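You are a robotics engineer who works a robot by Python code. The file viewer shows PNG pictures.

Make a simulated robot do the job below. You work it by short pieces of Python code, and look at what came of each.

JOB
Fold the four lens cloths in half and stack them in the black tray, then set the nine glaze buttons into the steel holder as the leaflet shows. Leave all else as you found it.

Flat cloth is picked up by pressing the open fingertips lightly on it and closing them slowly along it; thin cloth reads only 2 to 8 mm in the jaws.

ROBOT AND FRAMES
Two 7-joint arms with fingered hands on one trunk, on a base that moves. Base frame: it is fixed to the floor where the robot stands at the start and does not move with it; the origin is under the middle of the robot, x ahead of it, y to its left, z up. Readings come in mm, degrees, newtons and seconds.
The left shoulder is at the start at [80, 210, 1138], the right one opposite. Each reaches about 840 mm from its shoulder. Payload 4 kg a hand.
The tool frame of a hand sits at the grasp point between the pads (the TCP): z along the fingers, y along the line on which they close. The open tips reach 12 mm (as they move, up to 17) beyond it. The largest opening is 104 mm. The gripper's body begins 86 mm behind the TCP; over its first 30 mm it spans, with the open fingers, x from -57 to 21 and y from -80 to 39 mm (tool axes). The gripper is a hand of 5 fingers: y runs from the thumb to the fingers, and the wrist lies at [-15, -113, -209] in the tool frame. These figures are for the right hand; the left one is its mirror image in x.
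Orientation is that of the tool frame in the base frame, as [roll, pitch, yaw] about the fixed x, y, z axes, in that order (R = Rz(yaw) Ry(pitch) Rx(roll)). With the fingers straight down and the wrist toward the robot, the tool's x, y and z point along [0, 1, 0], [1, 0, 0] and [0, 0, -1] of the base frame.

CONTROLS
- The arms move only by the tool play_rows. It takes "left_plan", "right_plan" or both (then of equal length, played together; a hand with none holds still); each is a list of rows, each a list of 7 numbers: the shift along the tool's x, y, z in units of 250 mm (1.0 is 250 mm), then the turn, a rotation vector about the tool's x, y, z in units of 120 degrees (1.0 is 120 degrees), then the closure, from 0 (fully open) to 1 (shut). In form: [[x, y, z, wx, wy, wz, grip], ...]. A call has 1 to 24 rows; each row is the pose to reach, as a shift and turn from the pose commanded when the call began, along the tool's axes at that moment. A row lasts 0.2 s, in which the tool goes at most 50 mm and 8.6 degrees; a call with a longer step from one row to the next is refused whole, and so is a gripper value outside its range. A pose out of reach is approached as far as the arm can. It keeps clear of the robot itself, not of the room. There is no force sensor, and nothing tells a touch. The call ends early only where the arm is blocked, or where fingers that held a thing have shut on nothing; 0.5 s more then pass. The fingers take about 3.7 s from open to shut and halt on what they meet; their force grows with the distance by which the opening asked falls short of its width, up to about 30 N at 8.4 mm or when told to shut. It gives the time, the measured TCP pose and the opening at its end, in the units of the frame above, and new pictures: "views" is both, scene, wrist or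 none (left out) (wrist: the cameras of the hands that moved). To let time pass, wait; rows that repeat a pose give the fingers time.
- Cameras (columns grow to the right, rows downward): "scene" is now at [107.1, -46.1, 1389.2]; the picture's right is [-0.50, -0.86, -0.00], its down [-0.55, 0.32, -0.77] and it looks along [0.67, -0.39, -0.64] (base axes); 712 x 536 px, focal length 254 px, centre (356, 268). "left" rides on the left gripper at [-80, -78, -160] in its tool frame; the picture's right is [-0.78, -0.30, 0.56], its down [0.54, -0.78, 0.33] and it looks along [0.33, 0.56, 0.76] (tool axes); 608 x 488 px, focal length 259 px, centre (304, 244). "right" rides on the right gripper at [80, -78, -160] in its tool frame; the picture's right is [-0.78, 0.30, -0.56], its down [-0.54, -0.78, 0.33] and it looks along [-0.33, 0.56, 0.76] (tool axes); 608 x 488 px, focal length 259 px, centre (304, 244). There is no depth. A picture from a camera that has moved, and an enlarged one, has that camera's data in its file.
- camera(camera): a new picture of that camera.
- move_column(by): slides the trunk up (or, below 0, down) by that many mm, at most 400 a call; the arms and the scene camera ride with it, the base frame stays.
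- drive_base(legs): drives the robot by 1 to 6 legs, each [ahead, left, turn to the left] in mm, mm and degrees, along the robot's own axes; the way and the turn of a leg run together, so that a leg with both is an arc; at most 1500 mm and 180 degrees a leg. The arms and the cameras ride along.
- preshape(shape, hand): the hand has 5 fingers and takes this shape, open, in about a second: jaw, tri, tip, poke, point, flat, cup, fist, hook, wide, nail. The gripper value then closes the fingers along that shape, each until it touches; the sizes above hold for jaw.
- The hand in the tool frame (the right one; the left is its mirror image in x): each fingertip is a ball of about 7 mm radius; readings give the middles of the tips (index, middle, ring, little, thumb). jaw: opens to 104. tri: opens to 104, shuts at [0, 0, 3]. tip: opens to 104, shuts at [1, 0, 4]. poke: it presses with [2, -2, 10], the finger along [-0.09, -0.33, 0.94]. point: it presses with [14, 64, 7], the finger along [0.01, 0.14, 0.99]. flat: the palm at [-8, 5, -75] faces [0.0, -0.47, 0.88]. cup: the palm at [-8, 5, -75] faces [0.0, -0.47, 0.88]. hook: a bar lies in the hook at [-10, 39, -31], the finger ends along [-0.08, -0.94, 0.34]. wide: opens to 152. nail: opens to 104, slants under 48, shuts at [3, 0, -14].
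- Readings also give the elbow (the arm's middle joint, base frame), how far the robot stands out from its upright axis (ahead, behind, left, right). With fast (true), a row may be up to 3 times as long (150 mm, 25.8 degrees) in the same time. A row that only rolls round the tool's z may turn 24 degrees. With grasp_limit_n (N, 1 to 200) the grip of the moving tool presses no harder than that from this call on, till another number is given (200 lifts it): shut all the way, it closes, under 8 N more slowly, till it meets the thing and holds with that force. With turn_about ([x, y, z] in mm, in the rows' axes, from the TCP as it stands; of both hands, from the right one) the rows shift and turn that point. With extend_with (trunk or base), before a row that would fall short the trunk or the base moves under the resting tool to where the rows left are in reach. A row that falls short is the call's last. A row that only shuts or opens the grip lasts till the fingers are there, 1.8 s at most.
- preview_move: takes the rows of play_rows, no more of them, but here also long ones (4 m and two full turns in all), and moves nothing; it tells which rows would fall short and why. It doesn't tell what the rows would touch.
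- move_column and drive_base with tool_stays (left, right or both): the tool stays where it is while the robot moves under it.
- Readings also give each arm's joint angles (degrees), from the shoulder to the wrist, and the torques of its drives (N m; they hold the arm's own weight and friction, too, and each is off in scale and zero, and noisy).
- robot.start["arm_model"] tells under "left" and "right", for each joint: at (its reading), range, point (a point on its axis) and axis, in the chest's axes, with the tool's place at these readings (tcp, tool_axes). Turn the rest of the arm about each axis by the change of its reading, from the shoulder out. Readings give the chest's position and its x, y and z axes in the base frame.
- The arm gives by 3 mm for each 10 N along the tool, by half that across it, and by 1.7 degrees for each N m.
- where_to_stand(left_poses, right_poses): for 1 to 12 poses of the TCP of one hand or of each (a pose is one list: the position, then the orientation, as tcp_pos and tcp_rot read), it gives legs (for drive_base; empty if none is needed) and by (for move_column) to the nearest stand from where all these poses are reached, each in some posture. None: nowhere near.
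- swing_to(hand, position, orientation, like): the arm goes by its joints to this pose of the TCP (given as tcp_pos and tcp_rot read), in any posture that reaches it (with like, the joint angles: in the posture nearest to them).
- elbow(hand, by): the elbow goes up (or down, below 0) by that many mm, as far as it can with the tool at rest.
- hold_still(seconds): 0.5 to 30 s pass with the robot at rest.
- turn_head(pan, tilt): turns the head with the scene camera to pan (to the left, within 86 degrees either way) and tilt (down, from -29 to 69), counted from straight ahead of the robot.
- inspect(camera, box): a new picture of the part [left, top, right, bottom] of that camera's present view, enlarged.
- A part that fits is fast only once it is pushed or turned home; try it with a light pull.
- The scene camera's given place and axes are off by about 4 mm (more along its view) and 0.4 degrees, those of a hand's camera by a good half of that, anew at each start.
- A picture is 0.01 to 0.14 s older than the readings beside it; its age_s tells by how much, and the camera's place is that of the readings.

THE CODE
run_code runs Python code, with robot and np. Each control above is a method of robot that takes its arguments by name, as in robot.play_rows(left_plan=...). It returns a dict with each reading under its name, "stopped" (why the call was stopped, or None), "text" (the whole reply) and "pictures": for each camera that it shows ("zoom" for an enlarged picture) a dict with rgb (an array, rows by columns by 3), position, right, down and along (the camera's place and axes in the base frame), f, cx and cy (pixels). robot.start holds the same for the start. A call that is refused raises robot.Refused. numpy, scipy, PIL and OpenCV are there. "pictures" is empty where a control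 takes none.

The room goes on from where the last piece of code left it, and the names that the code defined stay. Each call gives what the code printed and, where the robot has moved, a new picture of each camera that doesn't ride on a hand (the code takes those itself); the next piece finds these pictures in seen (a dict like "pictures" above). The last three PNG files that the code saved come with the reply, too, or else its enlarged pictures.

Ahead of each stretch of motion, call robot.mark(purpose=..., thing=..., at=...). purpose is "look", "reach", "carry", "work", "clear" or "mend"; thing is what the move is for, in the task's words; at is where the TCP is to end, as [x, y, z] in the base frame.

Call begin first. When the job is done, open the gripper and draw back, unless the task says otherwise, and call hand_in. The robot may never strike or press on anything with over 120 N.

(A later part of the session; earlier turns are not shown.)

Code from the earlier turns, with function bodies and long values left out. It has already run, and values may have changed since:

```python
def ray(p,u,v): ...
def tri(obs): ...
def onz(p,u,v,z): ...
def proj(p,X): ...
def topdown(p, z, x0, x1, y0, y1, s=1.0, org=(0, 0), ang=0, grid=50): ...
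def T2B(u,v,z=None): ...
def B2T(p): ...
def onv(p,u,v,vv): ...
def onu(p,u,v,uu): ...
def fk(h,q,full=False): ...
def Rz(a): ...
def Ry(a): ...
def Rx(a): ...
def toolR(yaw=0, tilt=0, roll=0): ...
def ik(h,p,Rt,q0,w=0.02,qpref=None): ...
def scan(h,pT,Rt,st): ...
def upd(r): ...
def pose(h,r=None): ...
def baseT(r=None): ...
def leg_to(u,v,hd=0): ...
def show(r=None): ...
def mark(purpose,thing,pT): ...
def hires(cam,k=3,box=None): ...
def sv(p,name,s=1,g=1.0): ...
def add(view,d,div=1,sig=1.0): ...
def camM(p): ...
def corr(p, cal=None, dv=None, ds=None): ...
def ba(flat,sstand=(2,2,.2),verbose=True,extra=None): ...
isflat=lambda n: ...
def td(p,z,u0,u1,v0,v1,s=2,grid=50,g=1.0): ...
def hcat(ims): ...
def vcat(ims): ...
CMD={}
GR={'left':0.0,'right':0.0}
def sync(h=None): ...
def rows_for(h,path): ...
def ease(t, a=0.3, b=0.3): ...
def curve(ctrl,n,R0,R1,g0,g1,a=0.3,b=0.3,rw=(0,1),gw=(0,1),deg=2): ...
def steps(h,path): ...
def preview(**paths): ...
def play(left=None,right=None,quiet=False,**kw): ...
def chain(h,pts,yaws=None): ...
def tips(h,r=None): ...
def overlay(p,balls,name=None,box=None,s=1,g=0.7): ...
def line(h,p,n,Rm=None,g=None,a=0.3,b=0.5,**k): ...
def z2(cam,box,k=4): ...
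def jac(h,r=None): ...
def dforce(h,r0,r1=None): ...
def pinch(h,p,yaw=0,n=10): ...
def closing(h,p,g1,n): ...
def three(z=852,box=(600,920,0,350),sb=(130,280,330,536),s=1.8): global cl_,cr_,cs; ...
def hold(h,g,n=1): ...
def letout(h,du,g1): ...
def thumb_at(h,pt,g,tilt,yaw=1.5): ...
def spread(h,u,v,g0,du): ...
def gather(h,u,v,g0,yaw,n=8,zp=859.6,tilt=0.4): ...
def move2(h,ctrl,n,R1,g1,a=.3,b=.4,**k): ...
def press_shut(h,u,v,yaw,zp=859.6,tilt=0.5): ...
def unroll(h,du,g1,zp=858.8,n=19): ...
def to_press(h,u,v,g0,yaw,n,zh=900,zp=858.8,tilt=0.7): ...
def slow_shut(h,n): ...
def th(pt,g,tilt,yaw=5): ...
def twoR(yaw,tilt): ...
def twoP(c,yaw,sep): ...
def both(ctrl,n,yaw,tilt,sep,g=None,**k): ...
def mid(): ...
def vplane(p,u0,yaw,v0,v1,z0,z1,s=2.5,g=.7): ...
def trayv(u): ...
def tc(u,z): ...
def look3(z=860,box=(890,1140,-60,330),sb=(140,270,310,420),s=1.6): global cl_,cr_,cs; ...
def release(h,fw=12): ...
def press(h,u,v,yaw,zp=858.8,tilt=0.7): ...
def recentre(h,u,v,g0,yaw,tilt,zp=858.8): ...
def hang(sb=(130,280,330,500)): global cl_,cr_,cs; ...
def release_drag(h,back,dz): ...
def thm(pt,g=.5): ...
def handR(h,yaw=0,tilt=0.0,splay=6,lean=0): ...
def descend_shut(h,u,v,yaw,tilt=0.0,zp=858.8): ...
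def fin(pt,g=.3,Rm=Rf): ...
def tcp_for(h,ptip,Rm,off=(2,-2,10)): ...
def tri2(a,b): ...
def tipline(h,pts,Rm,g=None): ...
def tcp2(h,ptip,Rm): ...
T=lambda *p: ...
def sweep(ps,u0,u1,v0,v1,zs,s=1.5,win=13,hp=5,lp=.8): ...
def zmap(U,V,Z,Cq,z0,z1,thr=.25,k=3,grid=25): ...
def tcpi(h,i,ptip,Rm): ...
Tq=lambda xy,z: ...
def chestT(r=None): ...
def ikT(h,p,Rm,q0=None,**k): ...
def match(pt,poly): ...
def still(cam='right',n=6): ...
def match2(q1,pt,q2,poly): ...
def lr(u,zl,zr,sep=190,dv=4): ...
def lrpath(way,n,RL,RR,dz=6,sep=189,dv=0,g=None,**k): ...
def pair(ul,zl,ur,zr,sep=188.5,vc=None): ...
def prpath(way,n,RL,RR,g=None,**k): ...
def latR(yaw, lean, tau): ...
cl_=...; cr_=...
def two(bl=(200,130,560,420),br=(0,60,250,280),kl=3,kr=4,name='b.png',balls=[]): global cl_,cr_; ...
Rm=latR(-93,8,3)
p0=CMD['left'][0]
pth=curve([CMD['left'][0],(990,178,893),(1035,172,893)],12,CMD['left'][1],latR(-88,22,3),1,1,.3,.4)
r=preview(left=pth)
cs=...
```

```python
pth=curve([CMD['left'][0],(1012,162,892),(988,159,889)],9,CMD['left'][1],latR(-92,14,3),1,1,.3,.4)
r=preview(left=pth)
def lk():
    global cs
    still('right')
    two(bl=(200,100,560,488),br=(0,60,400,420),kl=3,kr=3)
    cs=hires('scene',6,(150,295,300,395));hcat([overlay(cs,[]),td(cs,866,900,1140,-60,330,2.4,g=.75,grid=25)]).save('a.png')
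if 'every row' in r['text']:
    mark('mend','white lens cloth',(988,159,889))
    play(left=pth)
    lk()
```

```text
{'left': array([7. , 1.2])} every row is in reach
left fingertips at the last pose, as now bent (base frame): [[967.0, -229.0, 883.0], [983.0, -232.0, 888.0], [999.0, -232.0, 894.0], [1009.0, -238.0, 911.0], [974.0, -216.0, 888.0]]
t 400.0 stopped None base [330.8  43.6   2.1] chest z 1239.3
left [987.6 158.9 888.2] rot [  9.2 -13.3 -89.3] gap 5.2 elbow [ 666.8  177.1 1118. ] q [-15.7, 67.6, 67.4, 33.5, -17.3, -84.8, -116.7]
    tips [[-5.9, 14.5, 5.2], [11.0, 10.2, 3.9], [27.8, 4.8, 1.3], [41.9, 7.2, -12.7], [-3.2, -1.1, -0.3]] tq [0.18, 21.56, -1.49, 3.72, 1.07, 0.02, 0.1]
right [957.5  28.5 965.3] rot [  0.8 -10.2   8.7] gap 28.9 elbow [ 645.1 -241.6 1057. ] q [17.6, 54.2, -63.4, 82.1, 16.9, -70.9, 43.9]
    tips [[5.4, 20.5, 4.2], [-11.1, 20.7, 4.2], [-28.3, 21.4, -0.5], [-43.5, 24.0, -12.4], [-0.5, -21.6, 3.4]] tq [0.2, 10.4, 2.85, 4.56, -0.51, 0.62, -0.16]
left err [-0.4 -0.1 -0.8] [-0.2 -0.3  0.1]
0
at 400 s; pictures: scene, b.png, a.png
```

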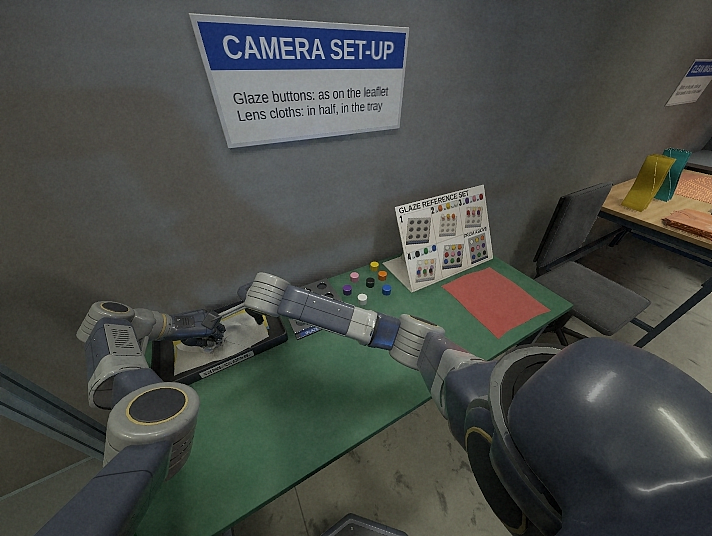

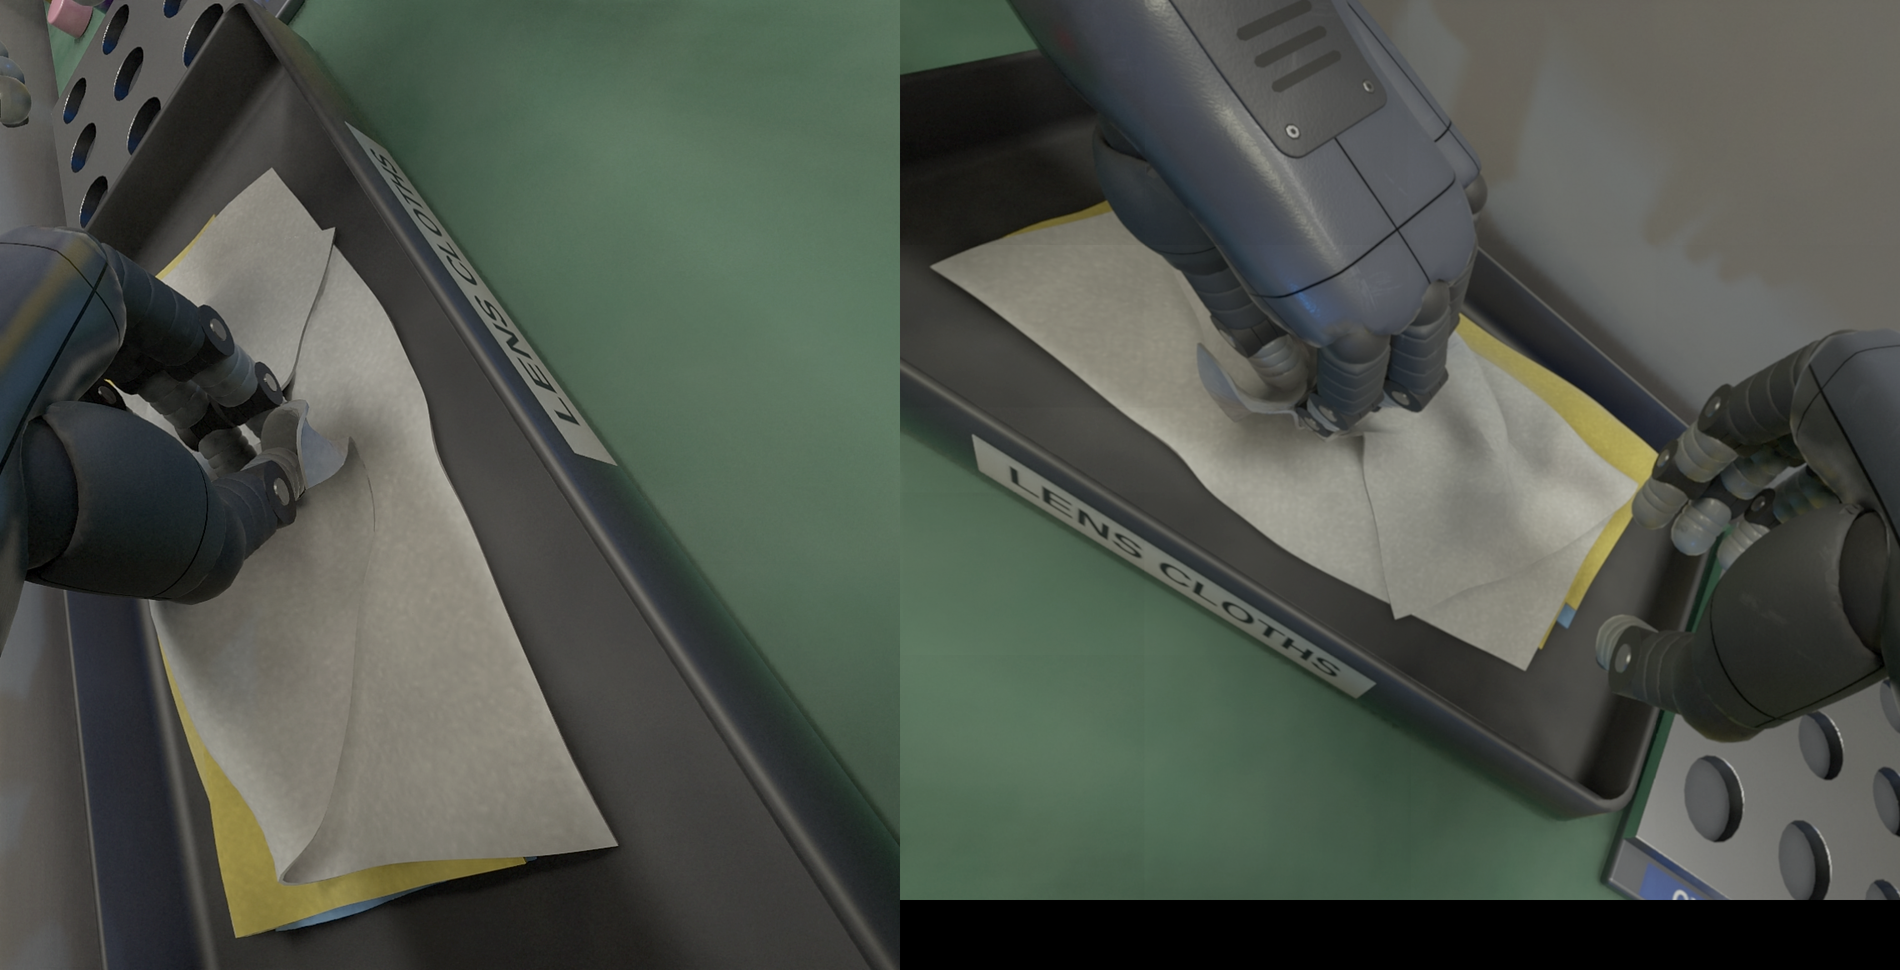

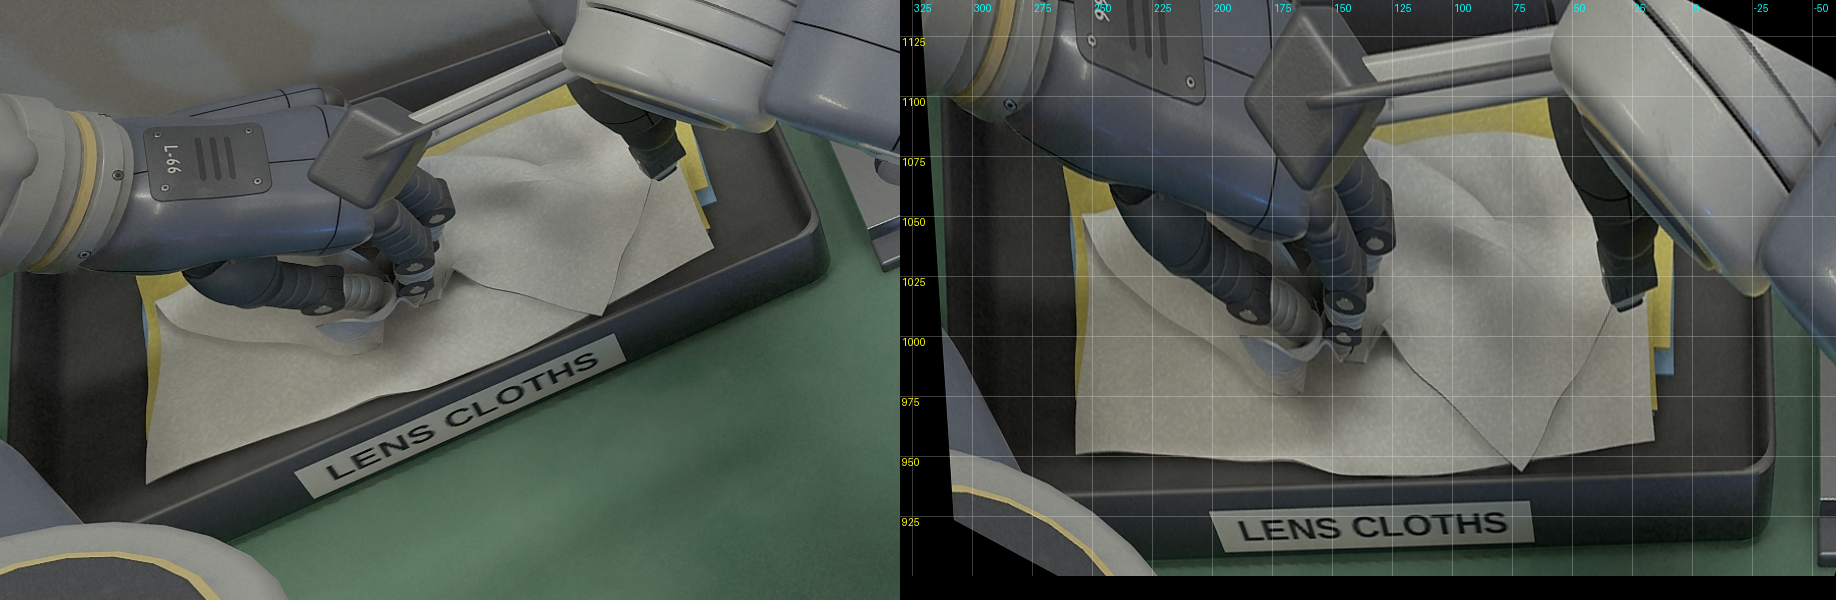

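```python
pth=curve([CMD['left'][0],(964,172,894),(941,176,904)],9,CMD['left'][1],latR(-90,8,3),1,1,.3,.4)
r=preview(left=pth)
if 'every row' in r['text']:
    mark('mend','white lens cloth',(941,176,904))
    play(left=pth)
    lk()
```

```text
{'left': array([7.5, 0.8])} every row is in reach
left fingertips at the last pose, as now bent (base frame): [[929.0, -196.0, 898.0], [946.0, -199.0, 902.0], [963.0, -198.0, 907.0], [975.0, -204.0, 922.0], [937.0, -183.0, 903.0]]
t 402.1 stopped None base [330.8  43.6   2.1] chest z 1239.3
left [940.8 175.5 902.7] rot [  4.3  -8.3 -87.6] gap 5.2 elbow [ 653.4  156.7 1106. ] q [-20.6, 65.0, 67.8, 47.9, -17.5, -97.1, -113.6]
    tips [[-5.9, 14.5, 5.2], [11.0, 10.2, 3.9], [27.8, 4.8, 1.3], [41.9, 7.2, -12.7], [-3.2, -1.1, -0.3]] tq [0.53, 20.2, -2.41, 3.91, 1.01, -0.06, 0.13]
right [957.5  28.5 965.3] rot [  0.8 -10.2   8.7] gap 28.9 elbow [ 645.1 -241.6 1057. ] q [17.6, 54.2, -63.4, 82.1, 16.9, -70.9, 43.9]
    tips [[5.4, 20.5, 4.2], [-11.1, 20.7, 4.2], [-28.3, 21.4, -0.5], [-43.5, 24.0, -12.4], [-0.5, -21.6, 3.4]] tq [0.02, 10.6, 2.51, 4.24, -0.49, 0.68, -0.15]
left err [-0.2 -0.5 -1.3] [0.3 0.  0. ]
0
at 402 s; pictures: scene, b.png, a.png
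```

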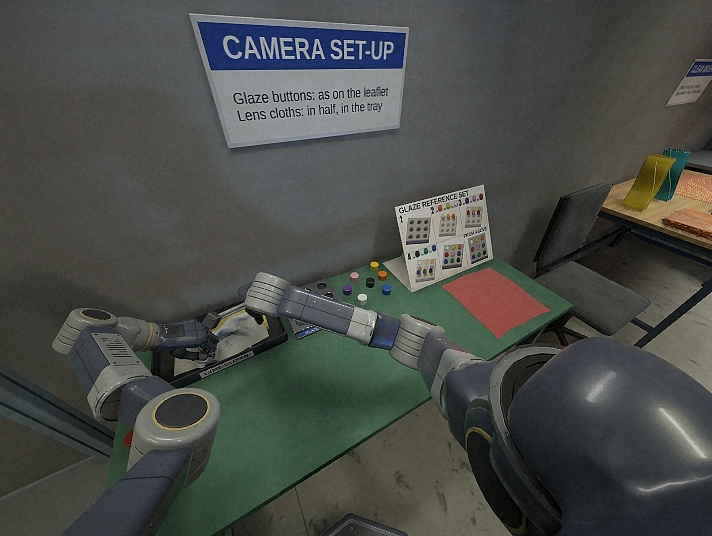

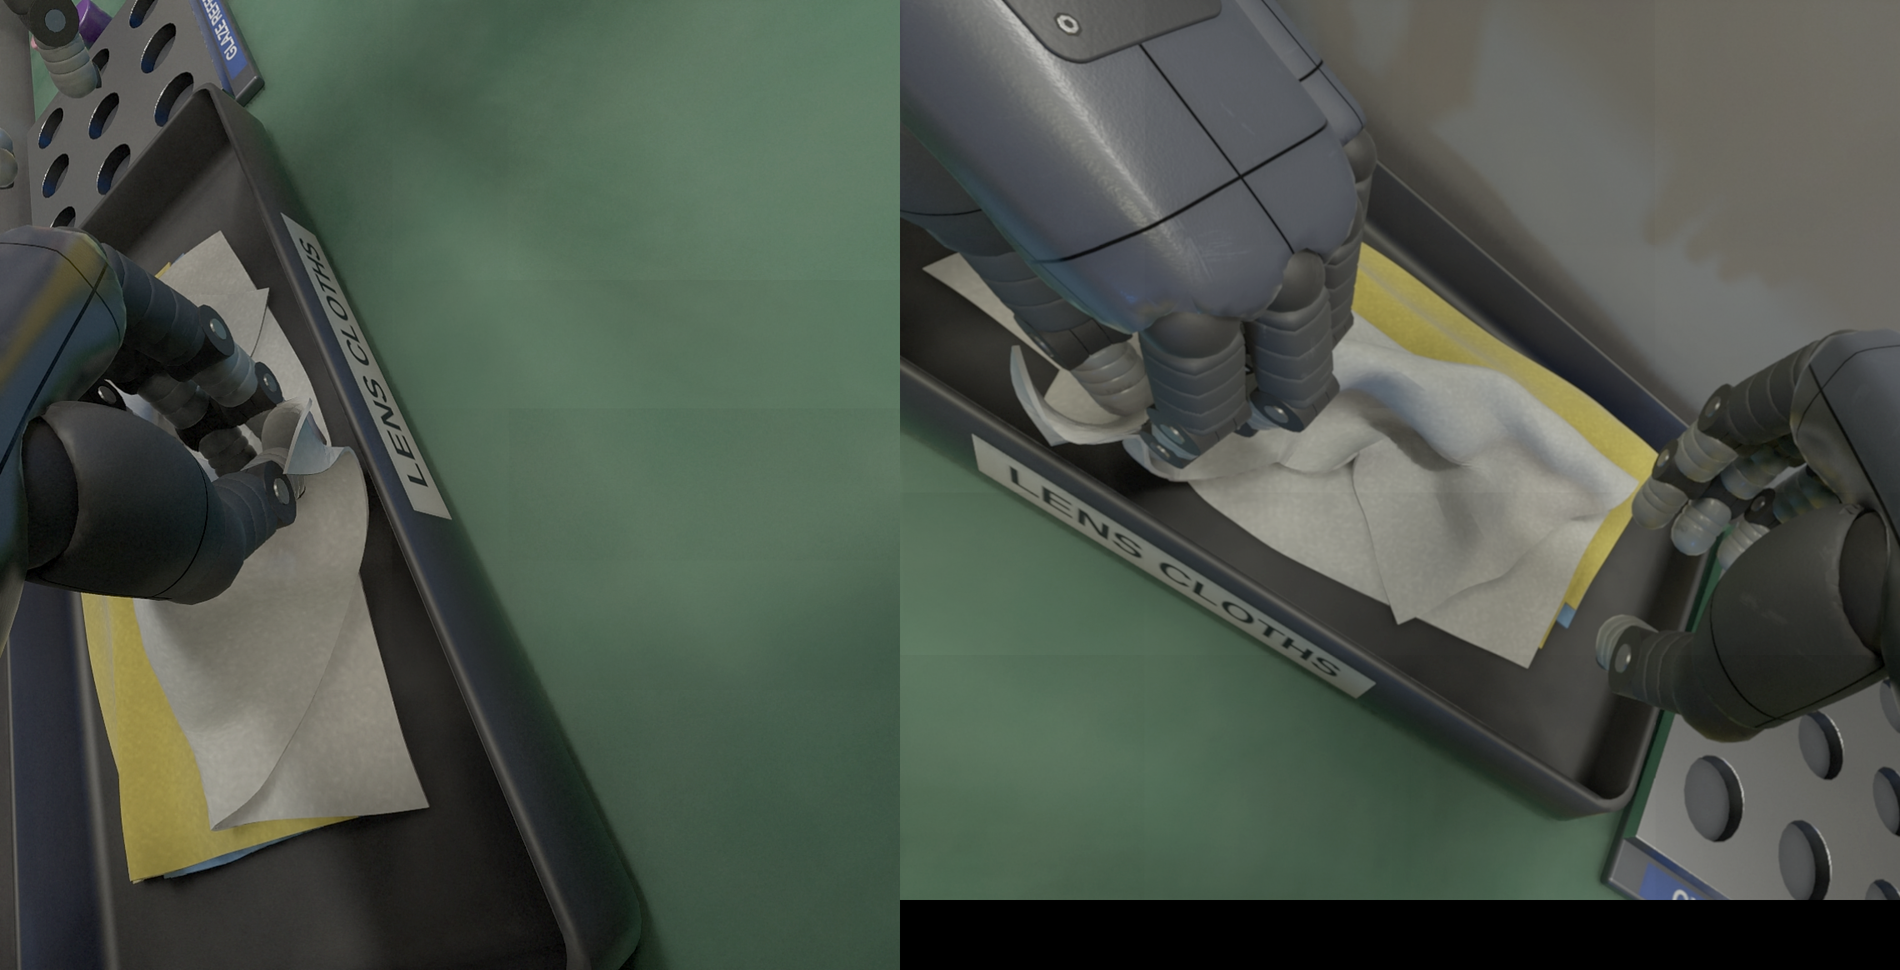

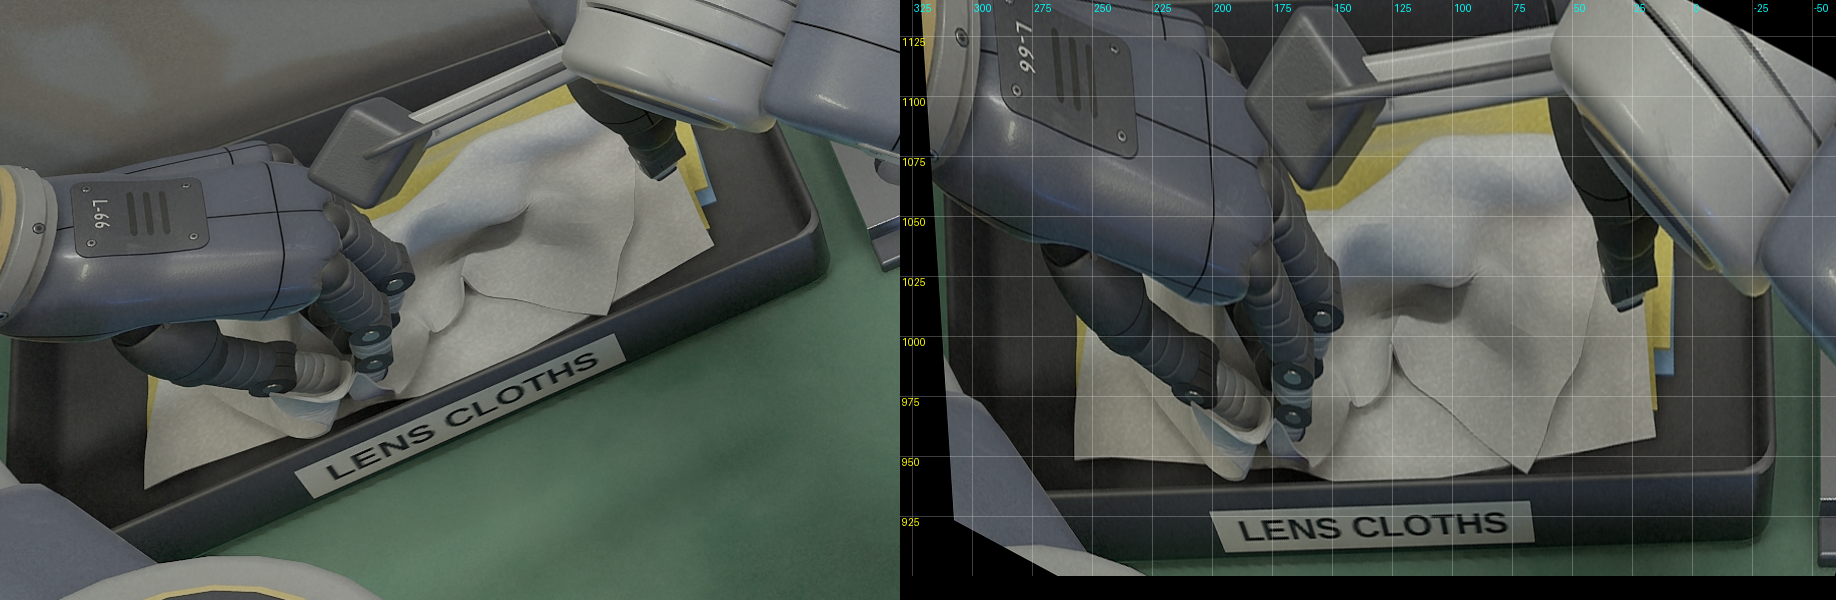

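```python
RLn=latR(-70,32,0)
L=curve([CMD['left'][0],(965,168,960),(975,140,1060),(945,125,1125),(850,135,1135)],24,CMD['left'][1],RLn,1,1,.2,.3,rw=(0.1,.9))
RRn=toolR(35,42,0)
R_=curve([CMD['right'][0],(925,-25,990),(840,-70,1000),(790,-45,990)],20,CMD['right'][1],RRn,GR['right'],.55,.2,.3)
R_+= [R_[-1]]*4
r=preview(left=L,right=R_)
o=ikT('left',L[-1][0],RLn);print(o[0],o[2][3],o[2][5]);o=ikT('right',R_[-1][0],RRn);print(o[0],o[2][3],o[2][5])
for i in range(0,24,3): print(L[i][0],R_[i][0],R_[i][0]+R_[i][1]@[80,-78,-160])
```

```text
{'left': array([16. ,  1.9]), 'right': array([12.5,  2.4])} every row is in reach
left fingertips at the last pose, as now bent (base frame): [[836.0, -204.0, 1130.0], [850.0, -200.0, 1138.0], [862.0, -192.0, 1148.0], [869.0, -191.0, 1167.0], [836.0, -188.0, 1133.0]]
right fingertips at the last pose, as now bent (base frame): [[734.0, -324.0, 1001.0], [738.0, -341.0, 1001.0], [740.0, -358.0, 1005.0], [737.0, -374.0, 1015.0], [703.0, -338.0, 973.0]]
[ -52.4   71.3   60.7  109.5  -19.1 -109.6 -100.3] [ 572.6   33.4 1133.8] [ 713.5  241.1 1299.3]
[ 35.5 -12.9 -21.8 121.5  56.9 -56.8 -57.9] [ 346.8 -118.8  951.3] [ 614.9 -185.9 1069.8]
[942.8 175.4 908.2] [955.6  25.4 966.7] [ 837.9   87.2 1109.6]
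[955.1 169.9 941.3] [939.2   1.9 977.2] [ 808.8   52.7 1113.2]
[966.7 160.2 986.5] [915.  -24.4 987.8] [ 769.1   10.6 1112.6]
[ 971.2  147.8 1032.5] [885.3 -46.  994.6] [ 726.4  -27.5 1106.3]
[ 965.3  135.9 1078.3] [850.2 -57.6 996.6] [ 680.7  -56.2 1093.5]
[ 936.9  129.3 1114. ] [814.3 -54.5 994. ] [ 637.2  -70.1 1074.6]
[ 892.7  131.1 1128.5] [792.4 -46.2 990.5] [ 611.6  -73.9 1058.6]
[ 859.3  134.  1133.9] [790. -45. 990.] [ 608.9  -74.1 1056.7]
at 402 s; pictures: scene
```

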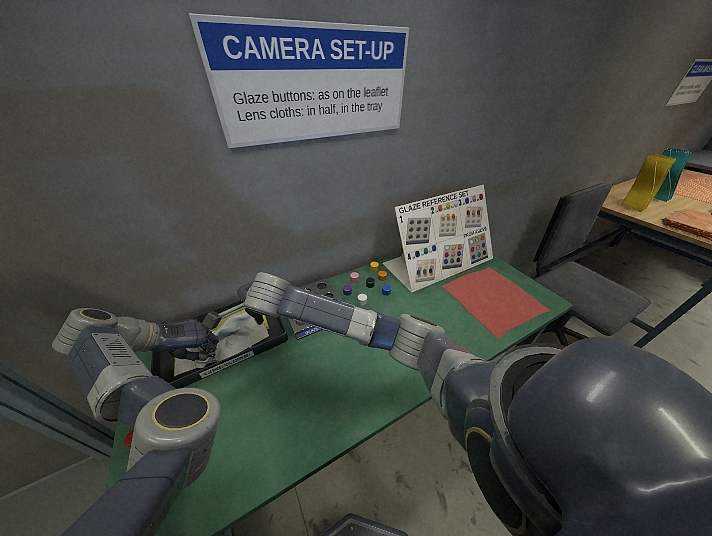

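```python
RLn=latR(-55,32,5)
L=curve([CMD['left'][0],(965,168,960),(975,140,1060),(950,125,1130),(865,140,1145)],24,CMD['left'][1],RLn,1,1,.2,.35,rw=(0.1,.9))
RRn=toolR(45,30,8)
R_=curve([CMD['right'][0],(930,-25,990),(880,-60,1000),(850,-35,1000)],18,CMD['right'][1],RRn,GR['right'],.55,.2,.3)
R_+= [R_[-1]]*6
r=preview(left=L,right=R_)
o=ikT('left',L[-1][0],RLn);print(o[0],o[2][3],o[2][5]);o=ikT('right',R_[-1][0],RRn);print(o[0],o[2][3],o[2][5])
if 'every row' in r['text']:
    mark('mend','white lens cloth',(865,140,1145))
    play(left=L,right=R_)
    still('right',10)
    cs=hires('scene',4,(100,240,340,480));sv(cs,'a.png',g=.8)
    two(bl=None,br=None,kl=2,kr=2)
```

```text
{'left': array([16. ,  2.6]), 'right': array([10.2,  2.9])} every row is in reach
left fingertips at the last pose, as now bent (base frame): [[854.0, -206.0, 1143.0], [868.0, -198.0, 1150.0], [879.0, -186.0, 1157.0], [885.0, -180.0, 1175.0], [852.0, -190.0, 1143.0]]
right fingertips at the last pose, as now bent (base frame): [[792.0, -333.0, 1008.0], [800.0, -348.0, 1006.0], [807.0, -364.0, 1008.0], [811.0, -381.0, 1017.0], [760.0, -354.0, 986.0]]
[ -55.7   73.2   68.   112.9  -15.2 -100.1  -94.4] [ 560.7   20.4 1145.3] [ 701.6  249.4 1280. ]
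[ 51.2  25.7 -50.8 103.1  65.7 -64.9 -33.3] [ 487.9 -259.1  963.9] [ 739.1 -208.  1121. ]
t 407.8 stopped None base [330.8  43.6   2.1] chest z 1239.4
left [ 864.3  140.  1144.4] rot [ 13.8 -33.6 -52.3] gap 4.6 elbow [ 560.5   19.6 1147. ] q [-55.3, 73.5, 68.4, 113.2, -15.0, -100.9, -95.2]
    tips [[-5.9, 14.5, 5.2], [11.4, 11.8, 4.7], [27.8, 4.8, 1.3], [41.9, 7.2, -12.7], [-3.2, -1.1, -0.3]] tq [0.44, 14.76, -3.81, 1.09, 1.5, 0.49, 0.09]
right [ 850.3  -35.7 1000.2] rot [ 19.1 -25.4  46. ] gap 46.4 elbow [ 489.5 -329.4 1001. ] q [63.7, 38.4, -73.1, 103.4, 73.3, -51.4, -27.0]
    tips [[5.3, 30.3, 3.2], [-10.8, 29.4, 3.7], [-28.2, 31.1, 0.3], [-43.5, 33.0, -12.1], [0.3, -30.0, 2.9]] tq [-0.04, 5.67, 2.37, 4.8, 0.64, 0.95, -0.16]
left err [-0.7 -0.  -0.6] [ 0.1  0.  -0.2]
right err [ 0.3 -0.7  0.2] [-0.1 -0.1 -0. ]
699 4377 8748 0
at 409 s; pictures: scene, a.png, b.png
```

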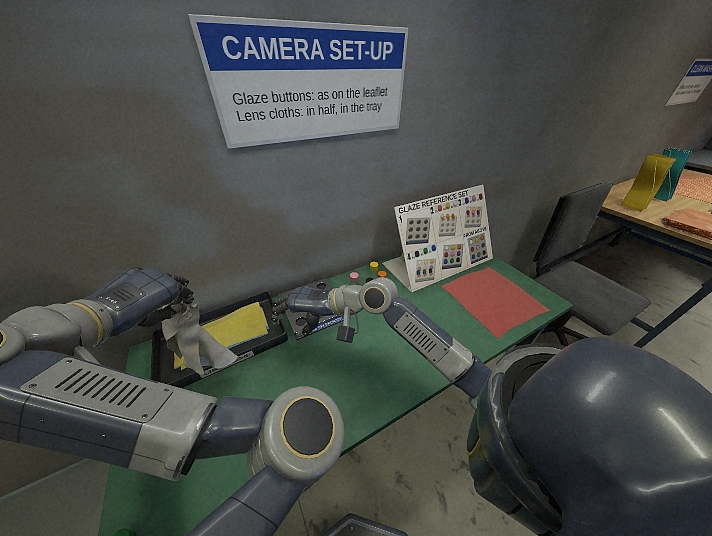

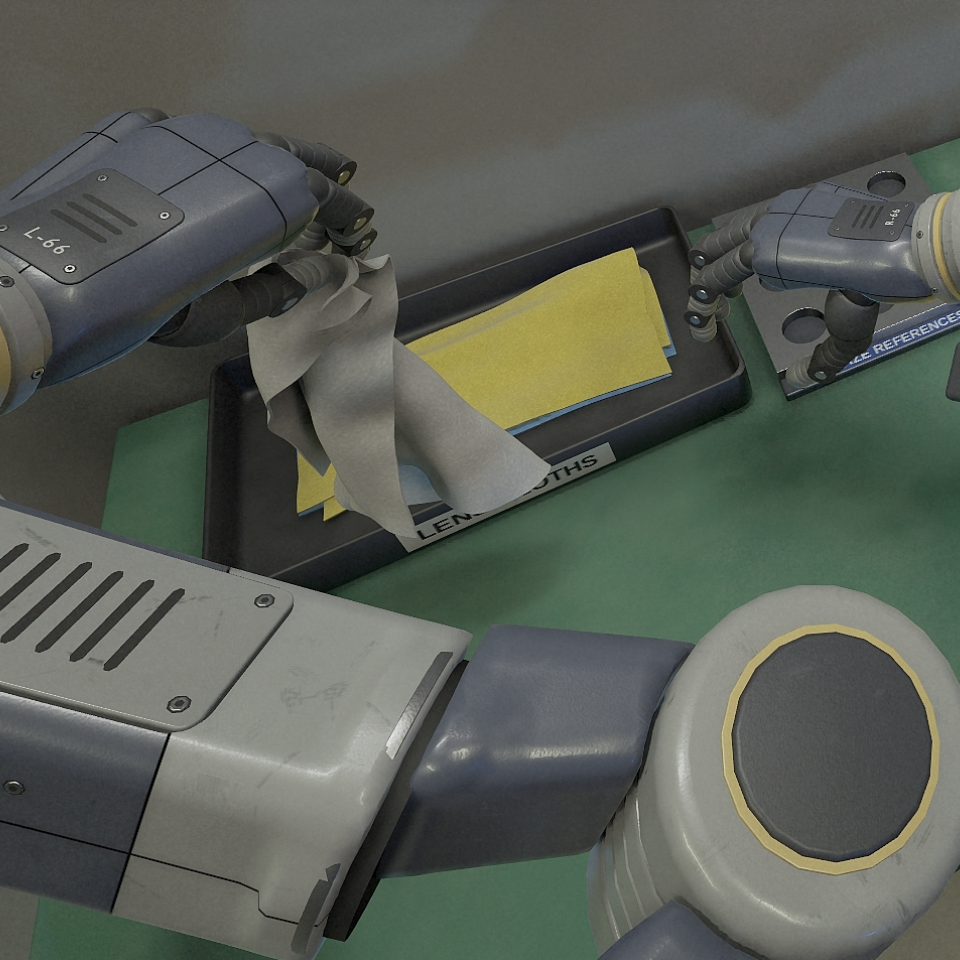

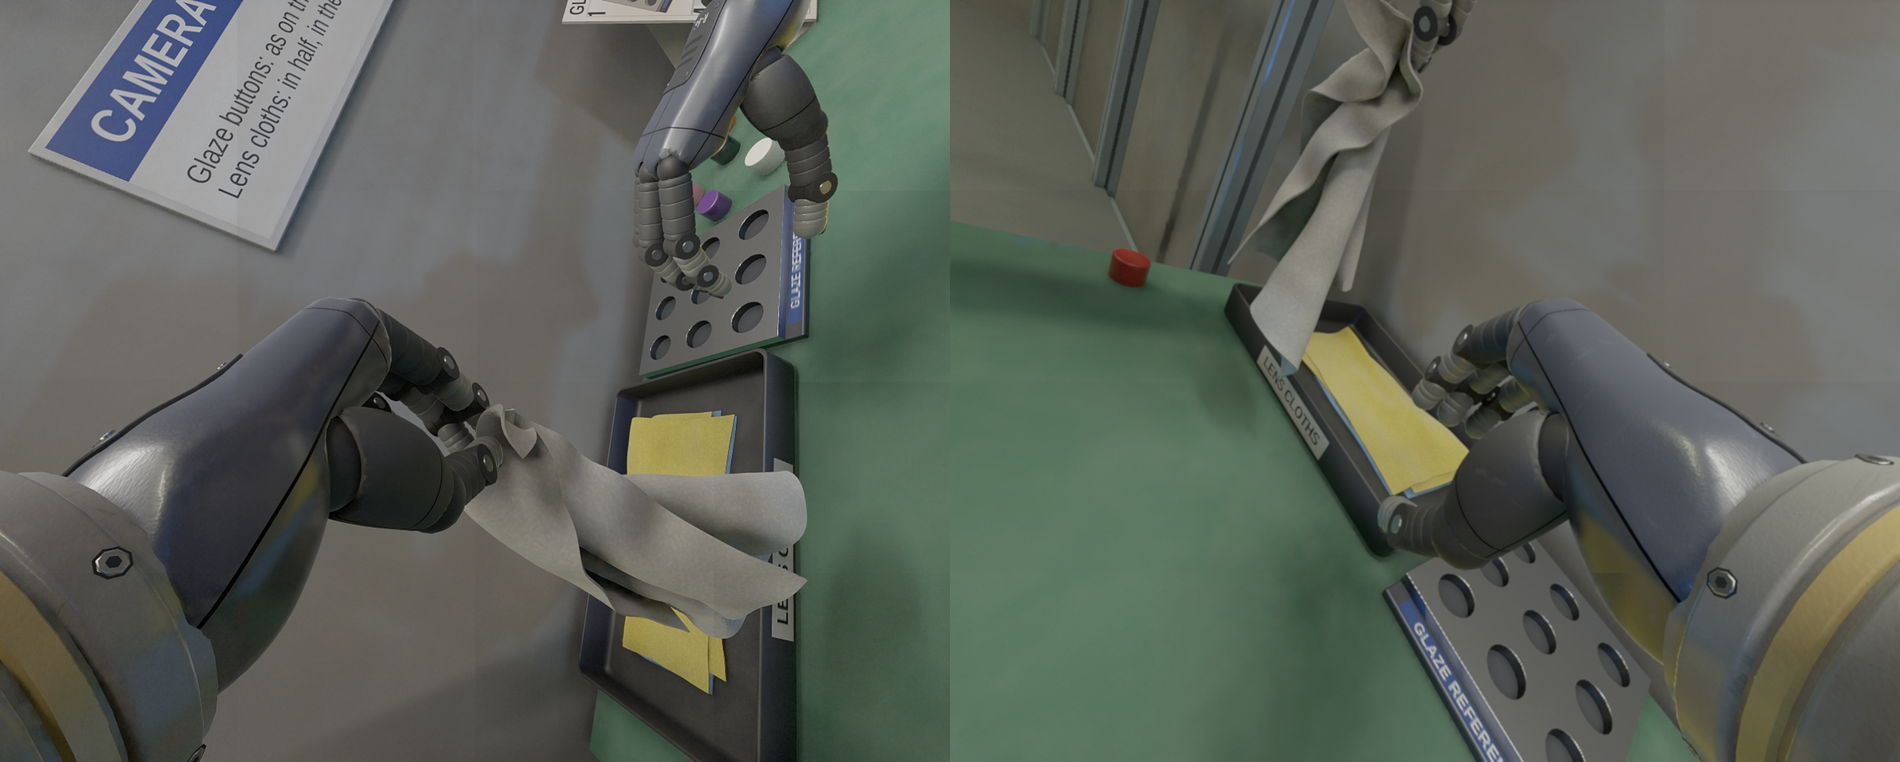

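```python
k=2432/1900
def T3(s,l,r):
    obs=[]
    if s: obs.append((corr(cs),*s))
    if l: obs.append((corr(cl_),l[0]*k,l[1]*k))
    if r: obs.append((corr(cr_),(r[0]-950)*k,r[1]*k))
    return tri(obs)
c=T3((418,538),(808,580),(1229,264));print(c)
print(T3((551,467),None,(1283,375)), T3((323,475),(690,632),None))
# epipolar-free: edge points by pairs of views
def curvetri(pa,A,pb,B):
    out=[];B=np.array(B,float);Bd=np.concatenate([np.linspace(B[i],B[i+1],25) for i in range(len(B)-1)])
    for a in A:
        best=min((tri([(pa,*a),(pb,*b)]) for b in Bd),key=lambda t:sum(t[1]));out.append(best)
    return out
for t in curvetri(corr(cs),[(408,505),(400,475),(394,430)],corr(cl_),np.array([(808,580),(760,556),(700,528),(640,485),(590,462)])*k): print('edge1',t)
for t in curvetri(corr(cs),[(390,528),(365,510),(340,475)],corr(cl_),np.array([(808,580),(785,597),(760,607),(735,622),(700,612),(650,587)])*k): print('edge2',t)
z1=hires('right',6,(130,60,290,260));z2=hires('left',5,(380,270,540,430))
hcat([overlay(z1,[]),overlay(z2,[])]).save('c.png')
```

```text
(array([830.5, 154.8, 979.7]), [0.9, 2.6, 1.9])
(array([870.8,  94.9, 935.1]), [4.4, 4.4]) (array([900.5, 201.4, 971.5]), [2.1, 2.1])
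edge1 (array([ 831. ,  150.1, 1009. ]), [0.2, 0.2])
edge1 (array([ 835.4,  146.9, 1028. ]), [0.2, 0.2])
edge1 (array([ 839.7,  139.6, 1055.8]), [0.1, 0.1])
edge2 (array([851.3, 170.8, 970.9]), [0.1, 0.1])
edge2 (array([882.1, 187.6, 954.9]), [0.2, 0.2])
edge2 (array([877.4, 184.8, 996. ]), [0.1, 0.1])
at 409 s; pictures: c.png
```

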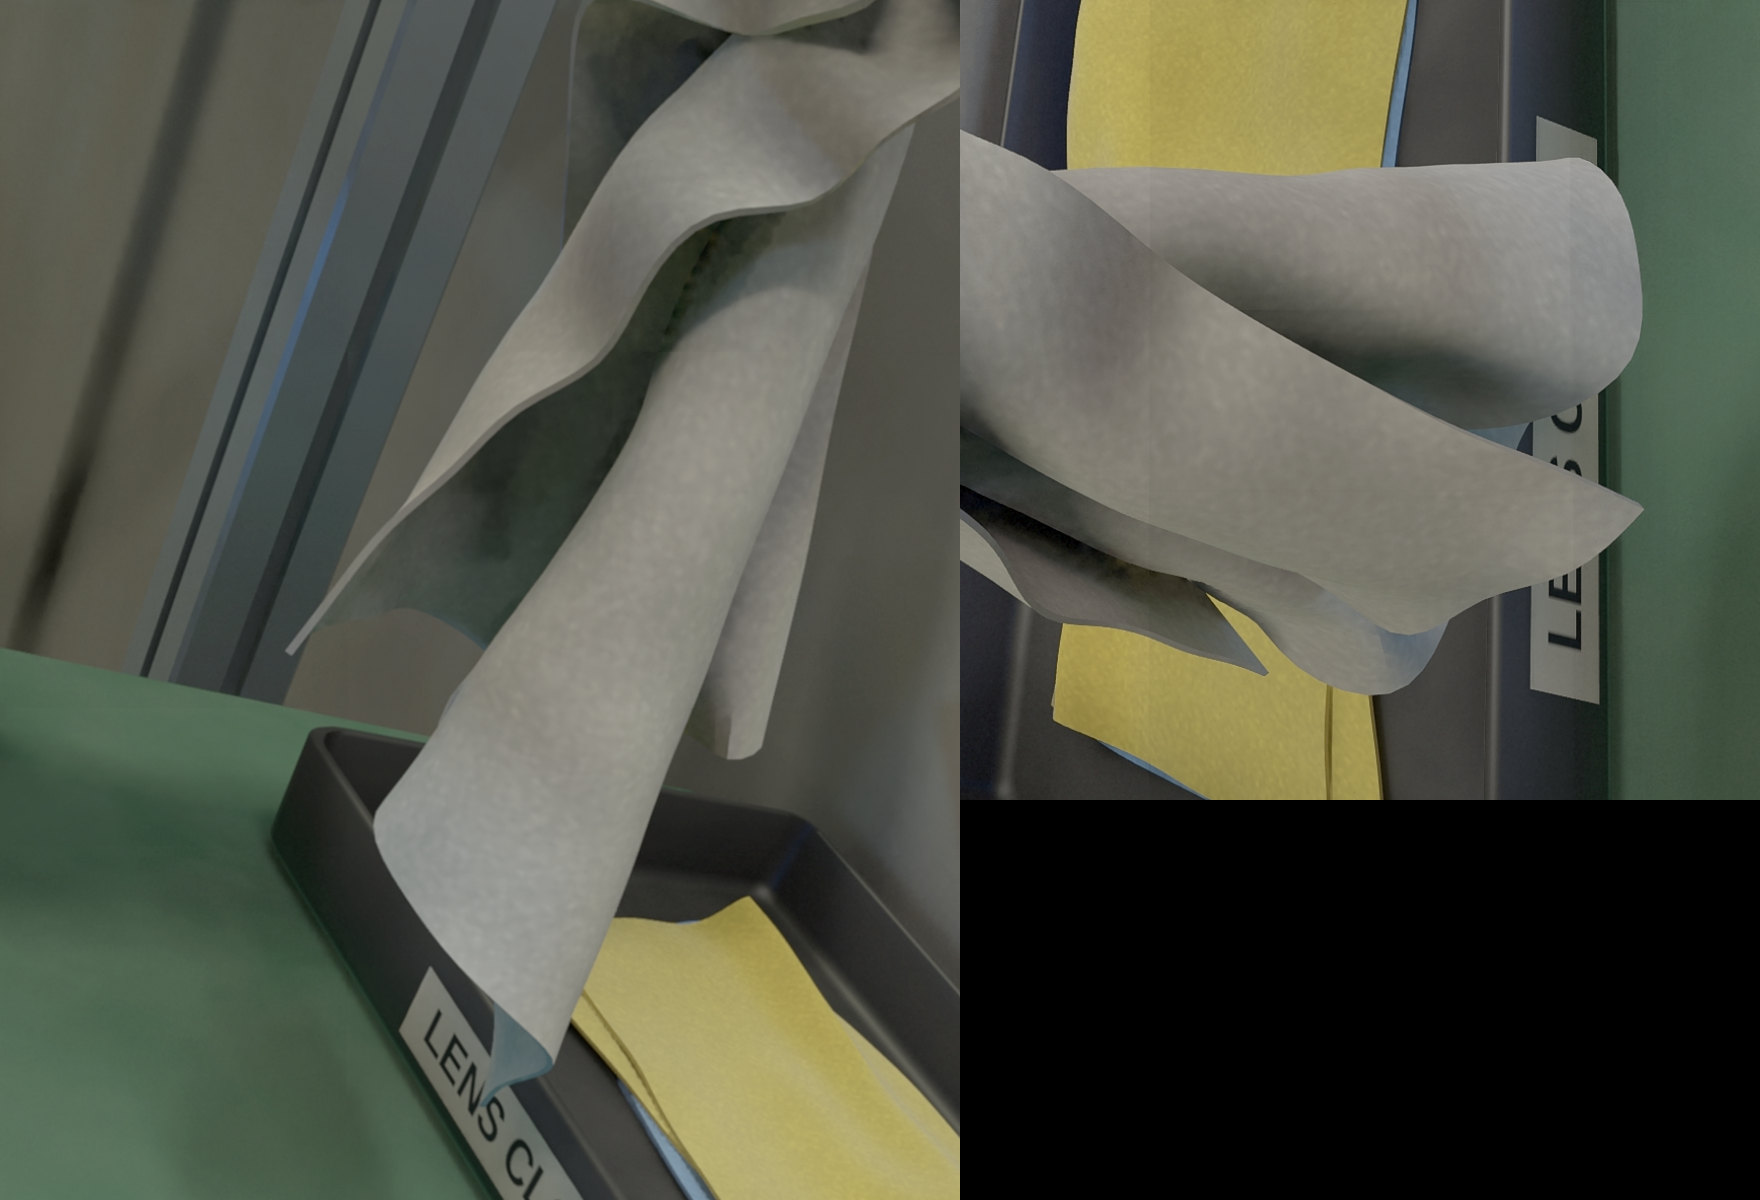

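```python
def shakeR(az,pitch,h='right',roll=0):
    z=np.array([np.cos(np.radians(az))*np.cos(np.radians(pitch)),np.sin(np.radians(az))*np.cos(np.radians(pitch)),-np.sin(np.radians(pitch))])
    up=np.array([0,0,1.]);x=up-z*(up@z);x/=np.linalg.norm(x)
    if h=='left': x=-x
    y=np.cross(z,x);return np.c_[x,y,z]@Rz(roll)
Rg=shakeR(38,6,roll=0)
pc=np.array([830.5,155,979.7])+17*np.array([.05,-.17,.98])+18*np.array([.77,.6,-.2])
pg=pc-3*Rg[:,2];pre=pg-45*Rg[:,2]
R_=curve([CMD['right'][0],(800,15,1002),pg-95*Rg[:,2],pre],20,CMD['right'][1],Rg,GR['right'],.72,.2,.35,rw=(0,.85))
r=preview(right=R_);o=ikT('right',pg,Rg);print(pc,o[0],o[2][3],o[2][5]);print(Rg)
```

```text
{'right': array([12.2,  7.2])} every row is in reach
right fingertips at the last pose, as now bent (base frame): [[812.0, -203.0, 1003.0], [811.0, -203.0, 986.0], [805.0, -206.0, 970.0], [793.0, -211.0, 956.0], [794.0, -144.0, 997.0]]
[845.2 162.9 992.8] [ 70.  -33.4 -95.5  85.4  65.1  28.6 -10.5] [340.6 -16.  988.1] [ 607.8  121.3 1000.1]
[[ 0.1  0.6  0.8]
 [ 0.1 -0.8  0.6]
 [ 1.   0.  -0.1]]
at 409 s; pictures: scene
```

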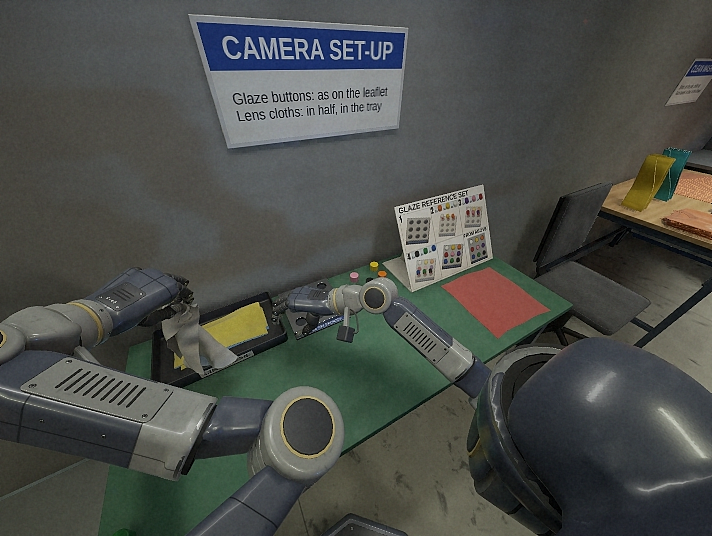

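```python
pL0,RL0=CMD['left'];pL1=np.array([872.,100,1150]);dR=Rz(24);RL1=dR@RL0
pc=pL1+dR@(pc-pL0);Rg=dR@Rg;pg=pc-3*Rg[:,2];pre=pg-48*Rg[:,2]
L=curve([pL0,pL1],12,RL0,RL1,1,1,.35,.45);L+=[L[-1]]*6
R_=curve([CMD['right'][0],(822,-10,1003),pre-25*Rg[:,2],pre],18,CMD['right'][1],Rg,GR['right'],.72,.3,.35,rw=(0,.85))
r=preview(left=L,right=R_);o=ikT('right',pg,Rg);print(pc,pre,o[0],o[2][3],o[2][5]);o=ikT('left',pL1,RL1);print(o[0],o[2][3],o[2][5])
if 'every row' in r['text']:
    mark('reach','white lens cloth',pre)
    play(left=L,right=R_)
    still('right',10)
    cs=hires('scene',4,(100,240,340,480));sv(cs,'a.png',g=.8)
    two(bl=None,br=None,kl=2,kr=2,balls=[(pc,3)])
```

```text
{'left': array([4.6, 2.4]), 'right': array([8.1, 7. ])} right hand would fall short: row 15, 16, 17, 18 (row 15: the arm would meet the other arm; short by 6.0 mm and 3.0 degrees; another posture of the arm reaches the last pose; with extend_with the robot looks for a place from which the rows are in reach)
left fingertips at the last pose, as now bent (base frame): [[852.0, -245.0, 1148.0], [862.0, -232.0, 1155.0], [867.0, -217.0, 1162.0], [870.0, -208.0, 1180.0], [844.0, -231.0, 1148.0]]
right fingertips at the last pose, as now bent (base frame): [[811.0, -261.0, 1009.0], [809.0, -262.0, 992.0], [806.0, -266.0, 975.0], [797.0, -276.0, 962.0], [770.0, -215.0, 1003.0]]
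[844.6 112.9 997.8] [ 820.8   68.1 1003.1] [ 72.4 -34.  -71.6 100.6  49.7 -26.5   3.3] [344.7  -3.7 994.3] [ 644.6  -21.6 1005. ]
[-74.2  67.4  61.3 111.6 -38.  -70.3 -63.8] [ 472.5   -5.8 1115.5] [ 678.2  133.5 1285. ]
at 409 s; pictures: scene
```

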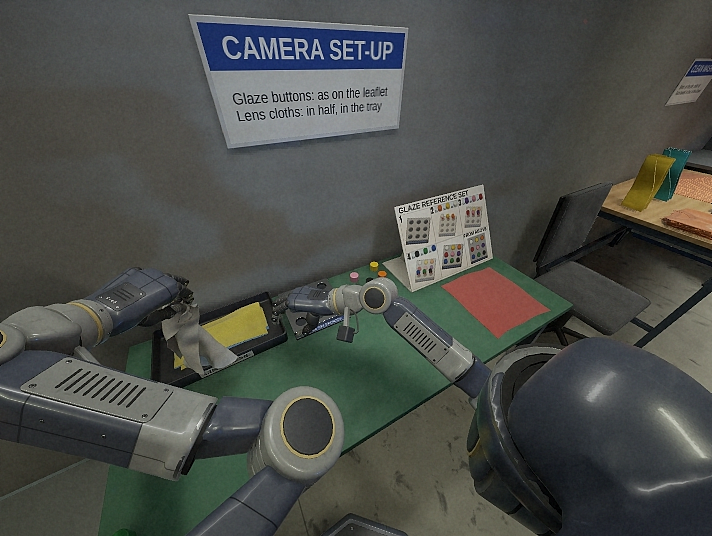

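```python
Rg=shakeR(40,6,roll=0)
pc=np.array([830.5,155,979.7])+17*np.array([.05,-.17,.98])+18*np.array([.77,.6,-.2])
pg=pc-3*Rg[:,2];pre=pg-45*Rg[:,2]
R_=curve([CMD['right'][0],(805,15,1002),pg-90*Rg[:,2],pre],20,CMD['right'][1],Rg,GR['right'],.72,.2,.35,rw=(0,.85))
r=preview(right=R_+[(pg,Rg,.72)])
if 'every row' in r['text']:
    mark('reach','white lens cloth',pre)
    play(right=R_)
    still('right',10)
    cs=hires('scene',4,(100,240,340,480));sv(cs,'a.png',g=.8)
    two(bl=(300,200,608,488),br=(150,100,458,388),kl=3,kr=3,balls=[(pc,3)])
```

```text
{'right': array([45. ,  7.1])} every row is in reach
right fingertips at the last pose, as now bent (base frame): [[856.0, -190.0, 999.0], [855.0, -190.0, 982.0], [850.0, -193.0, 965.0], [837.0, -199.0, 952.0], [836.0, -132.0, 993.0]]
t 414.0 stopped None base [330.8  43.6   2.1] chest z 1239.4
left [ 864.6  140.6 1144.5] rot [ 13.6 -33.7 -52.3] gap 4.6 elbow [ 560.5   19.6 1147. ] q [-55.3, 73.5, 68.4, 113.0, -15.0, -100.7, -95.1]
    tips [[-5.9, 14.5, 5.2], [11.4, 11.8, 4.7], [27.8, 4.8, 1.3], [41.9, 7.2, -12.7], [-3.2, -1.1, -0.3]] tq [0.38, 14.76, -3.81, 1.26, 1.42, 0.55, 0.12]
right [808.3 132.2 997.6] rot [ 78.3 -36.6 -40.6] gap 30.0 elbow [ 400.8 -152.6  940. ] q [74.3, -4.9, -127.1, 95.8, -81.4, -53.2, 161.9]
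    tips [[6.3, 21.3, 3.8], [-10.8, 21.3, 3.5], [-26.2, 22.8, -0.3], [-42.8, 24.0, -11.8], [0.6, -22.1, 2.7]] tq [0.48, -4.53, -1.56, 6.55, -0.81, 0.24, -0.26]
right err [-0.4  0.  -0.2] [ 0.1 -0.1 -0.1]
0
at 414 s; pictures: scene, a.png, b.png
```

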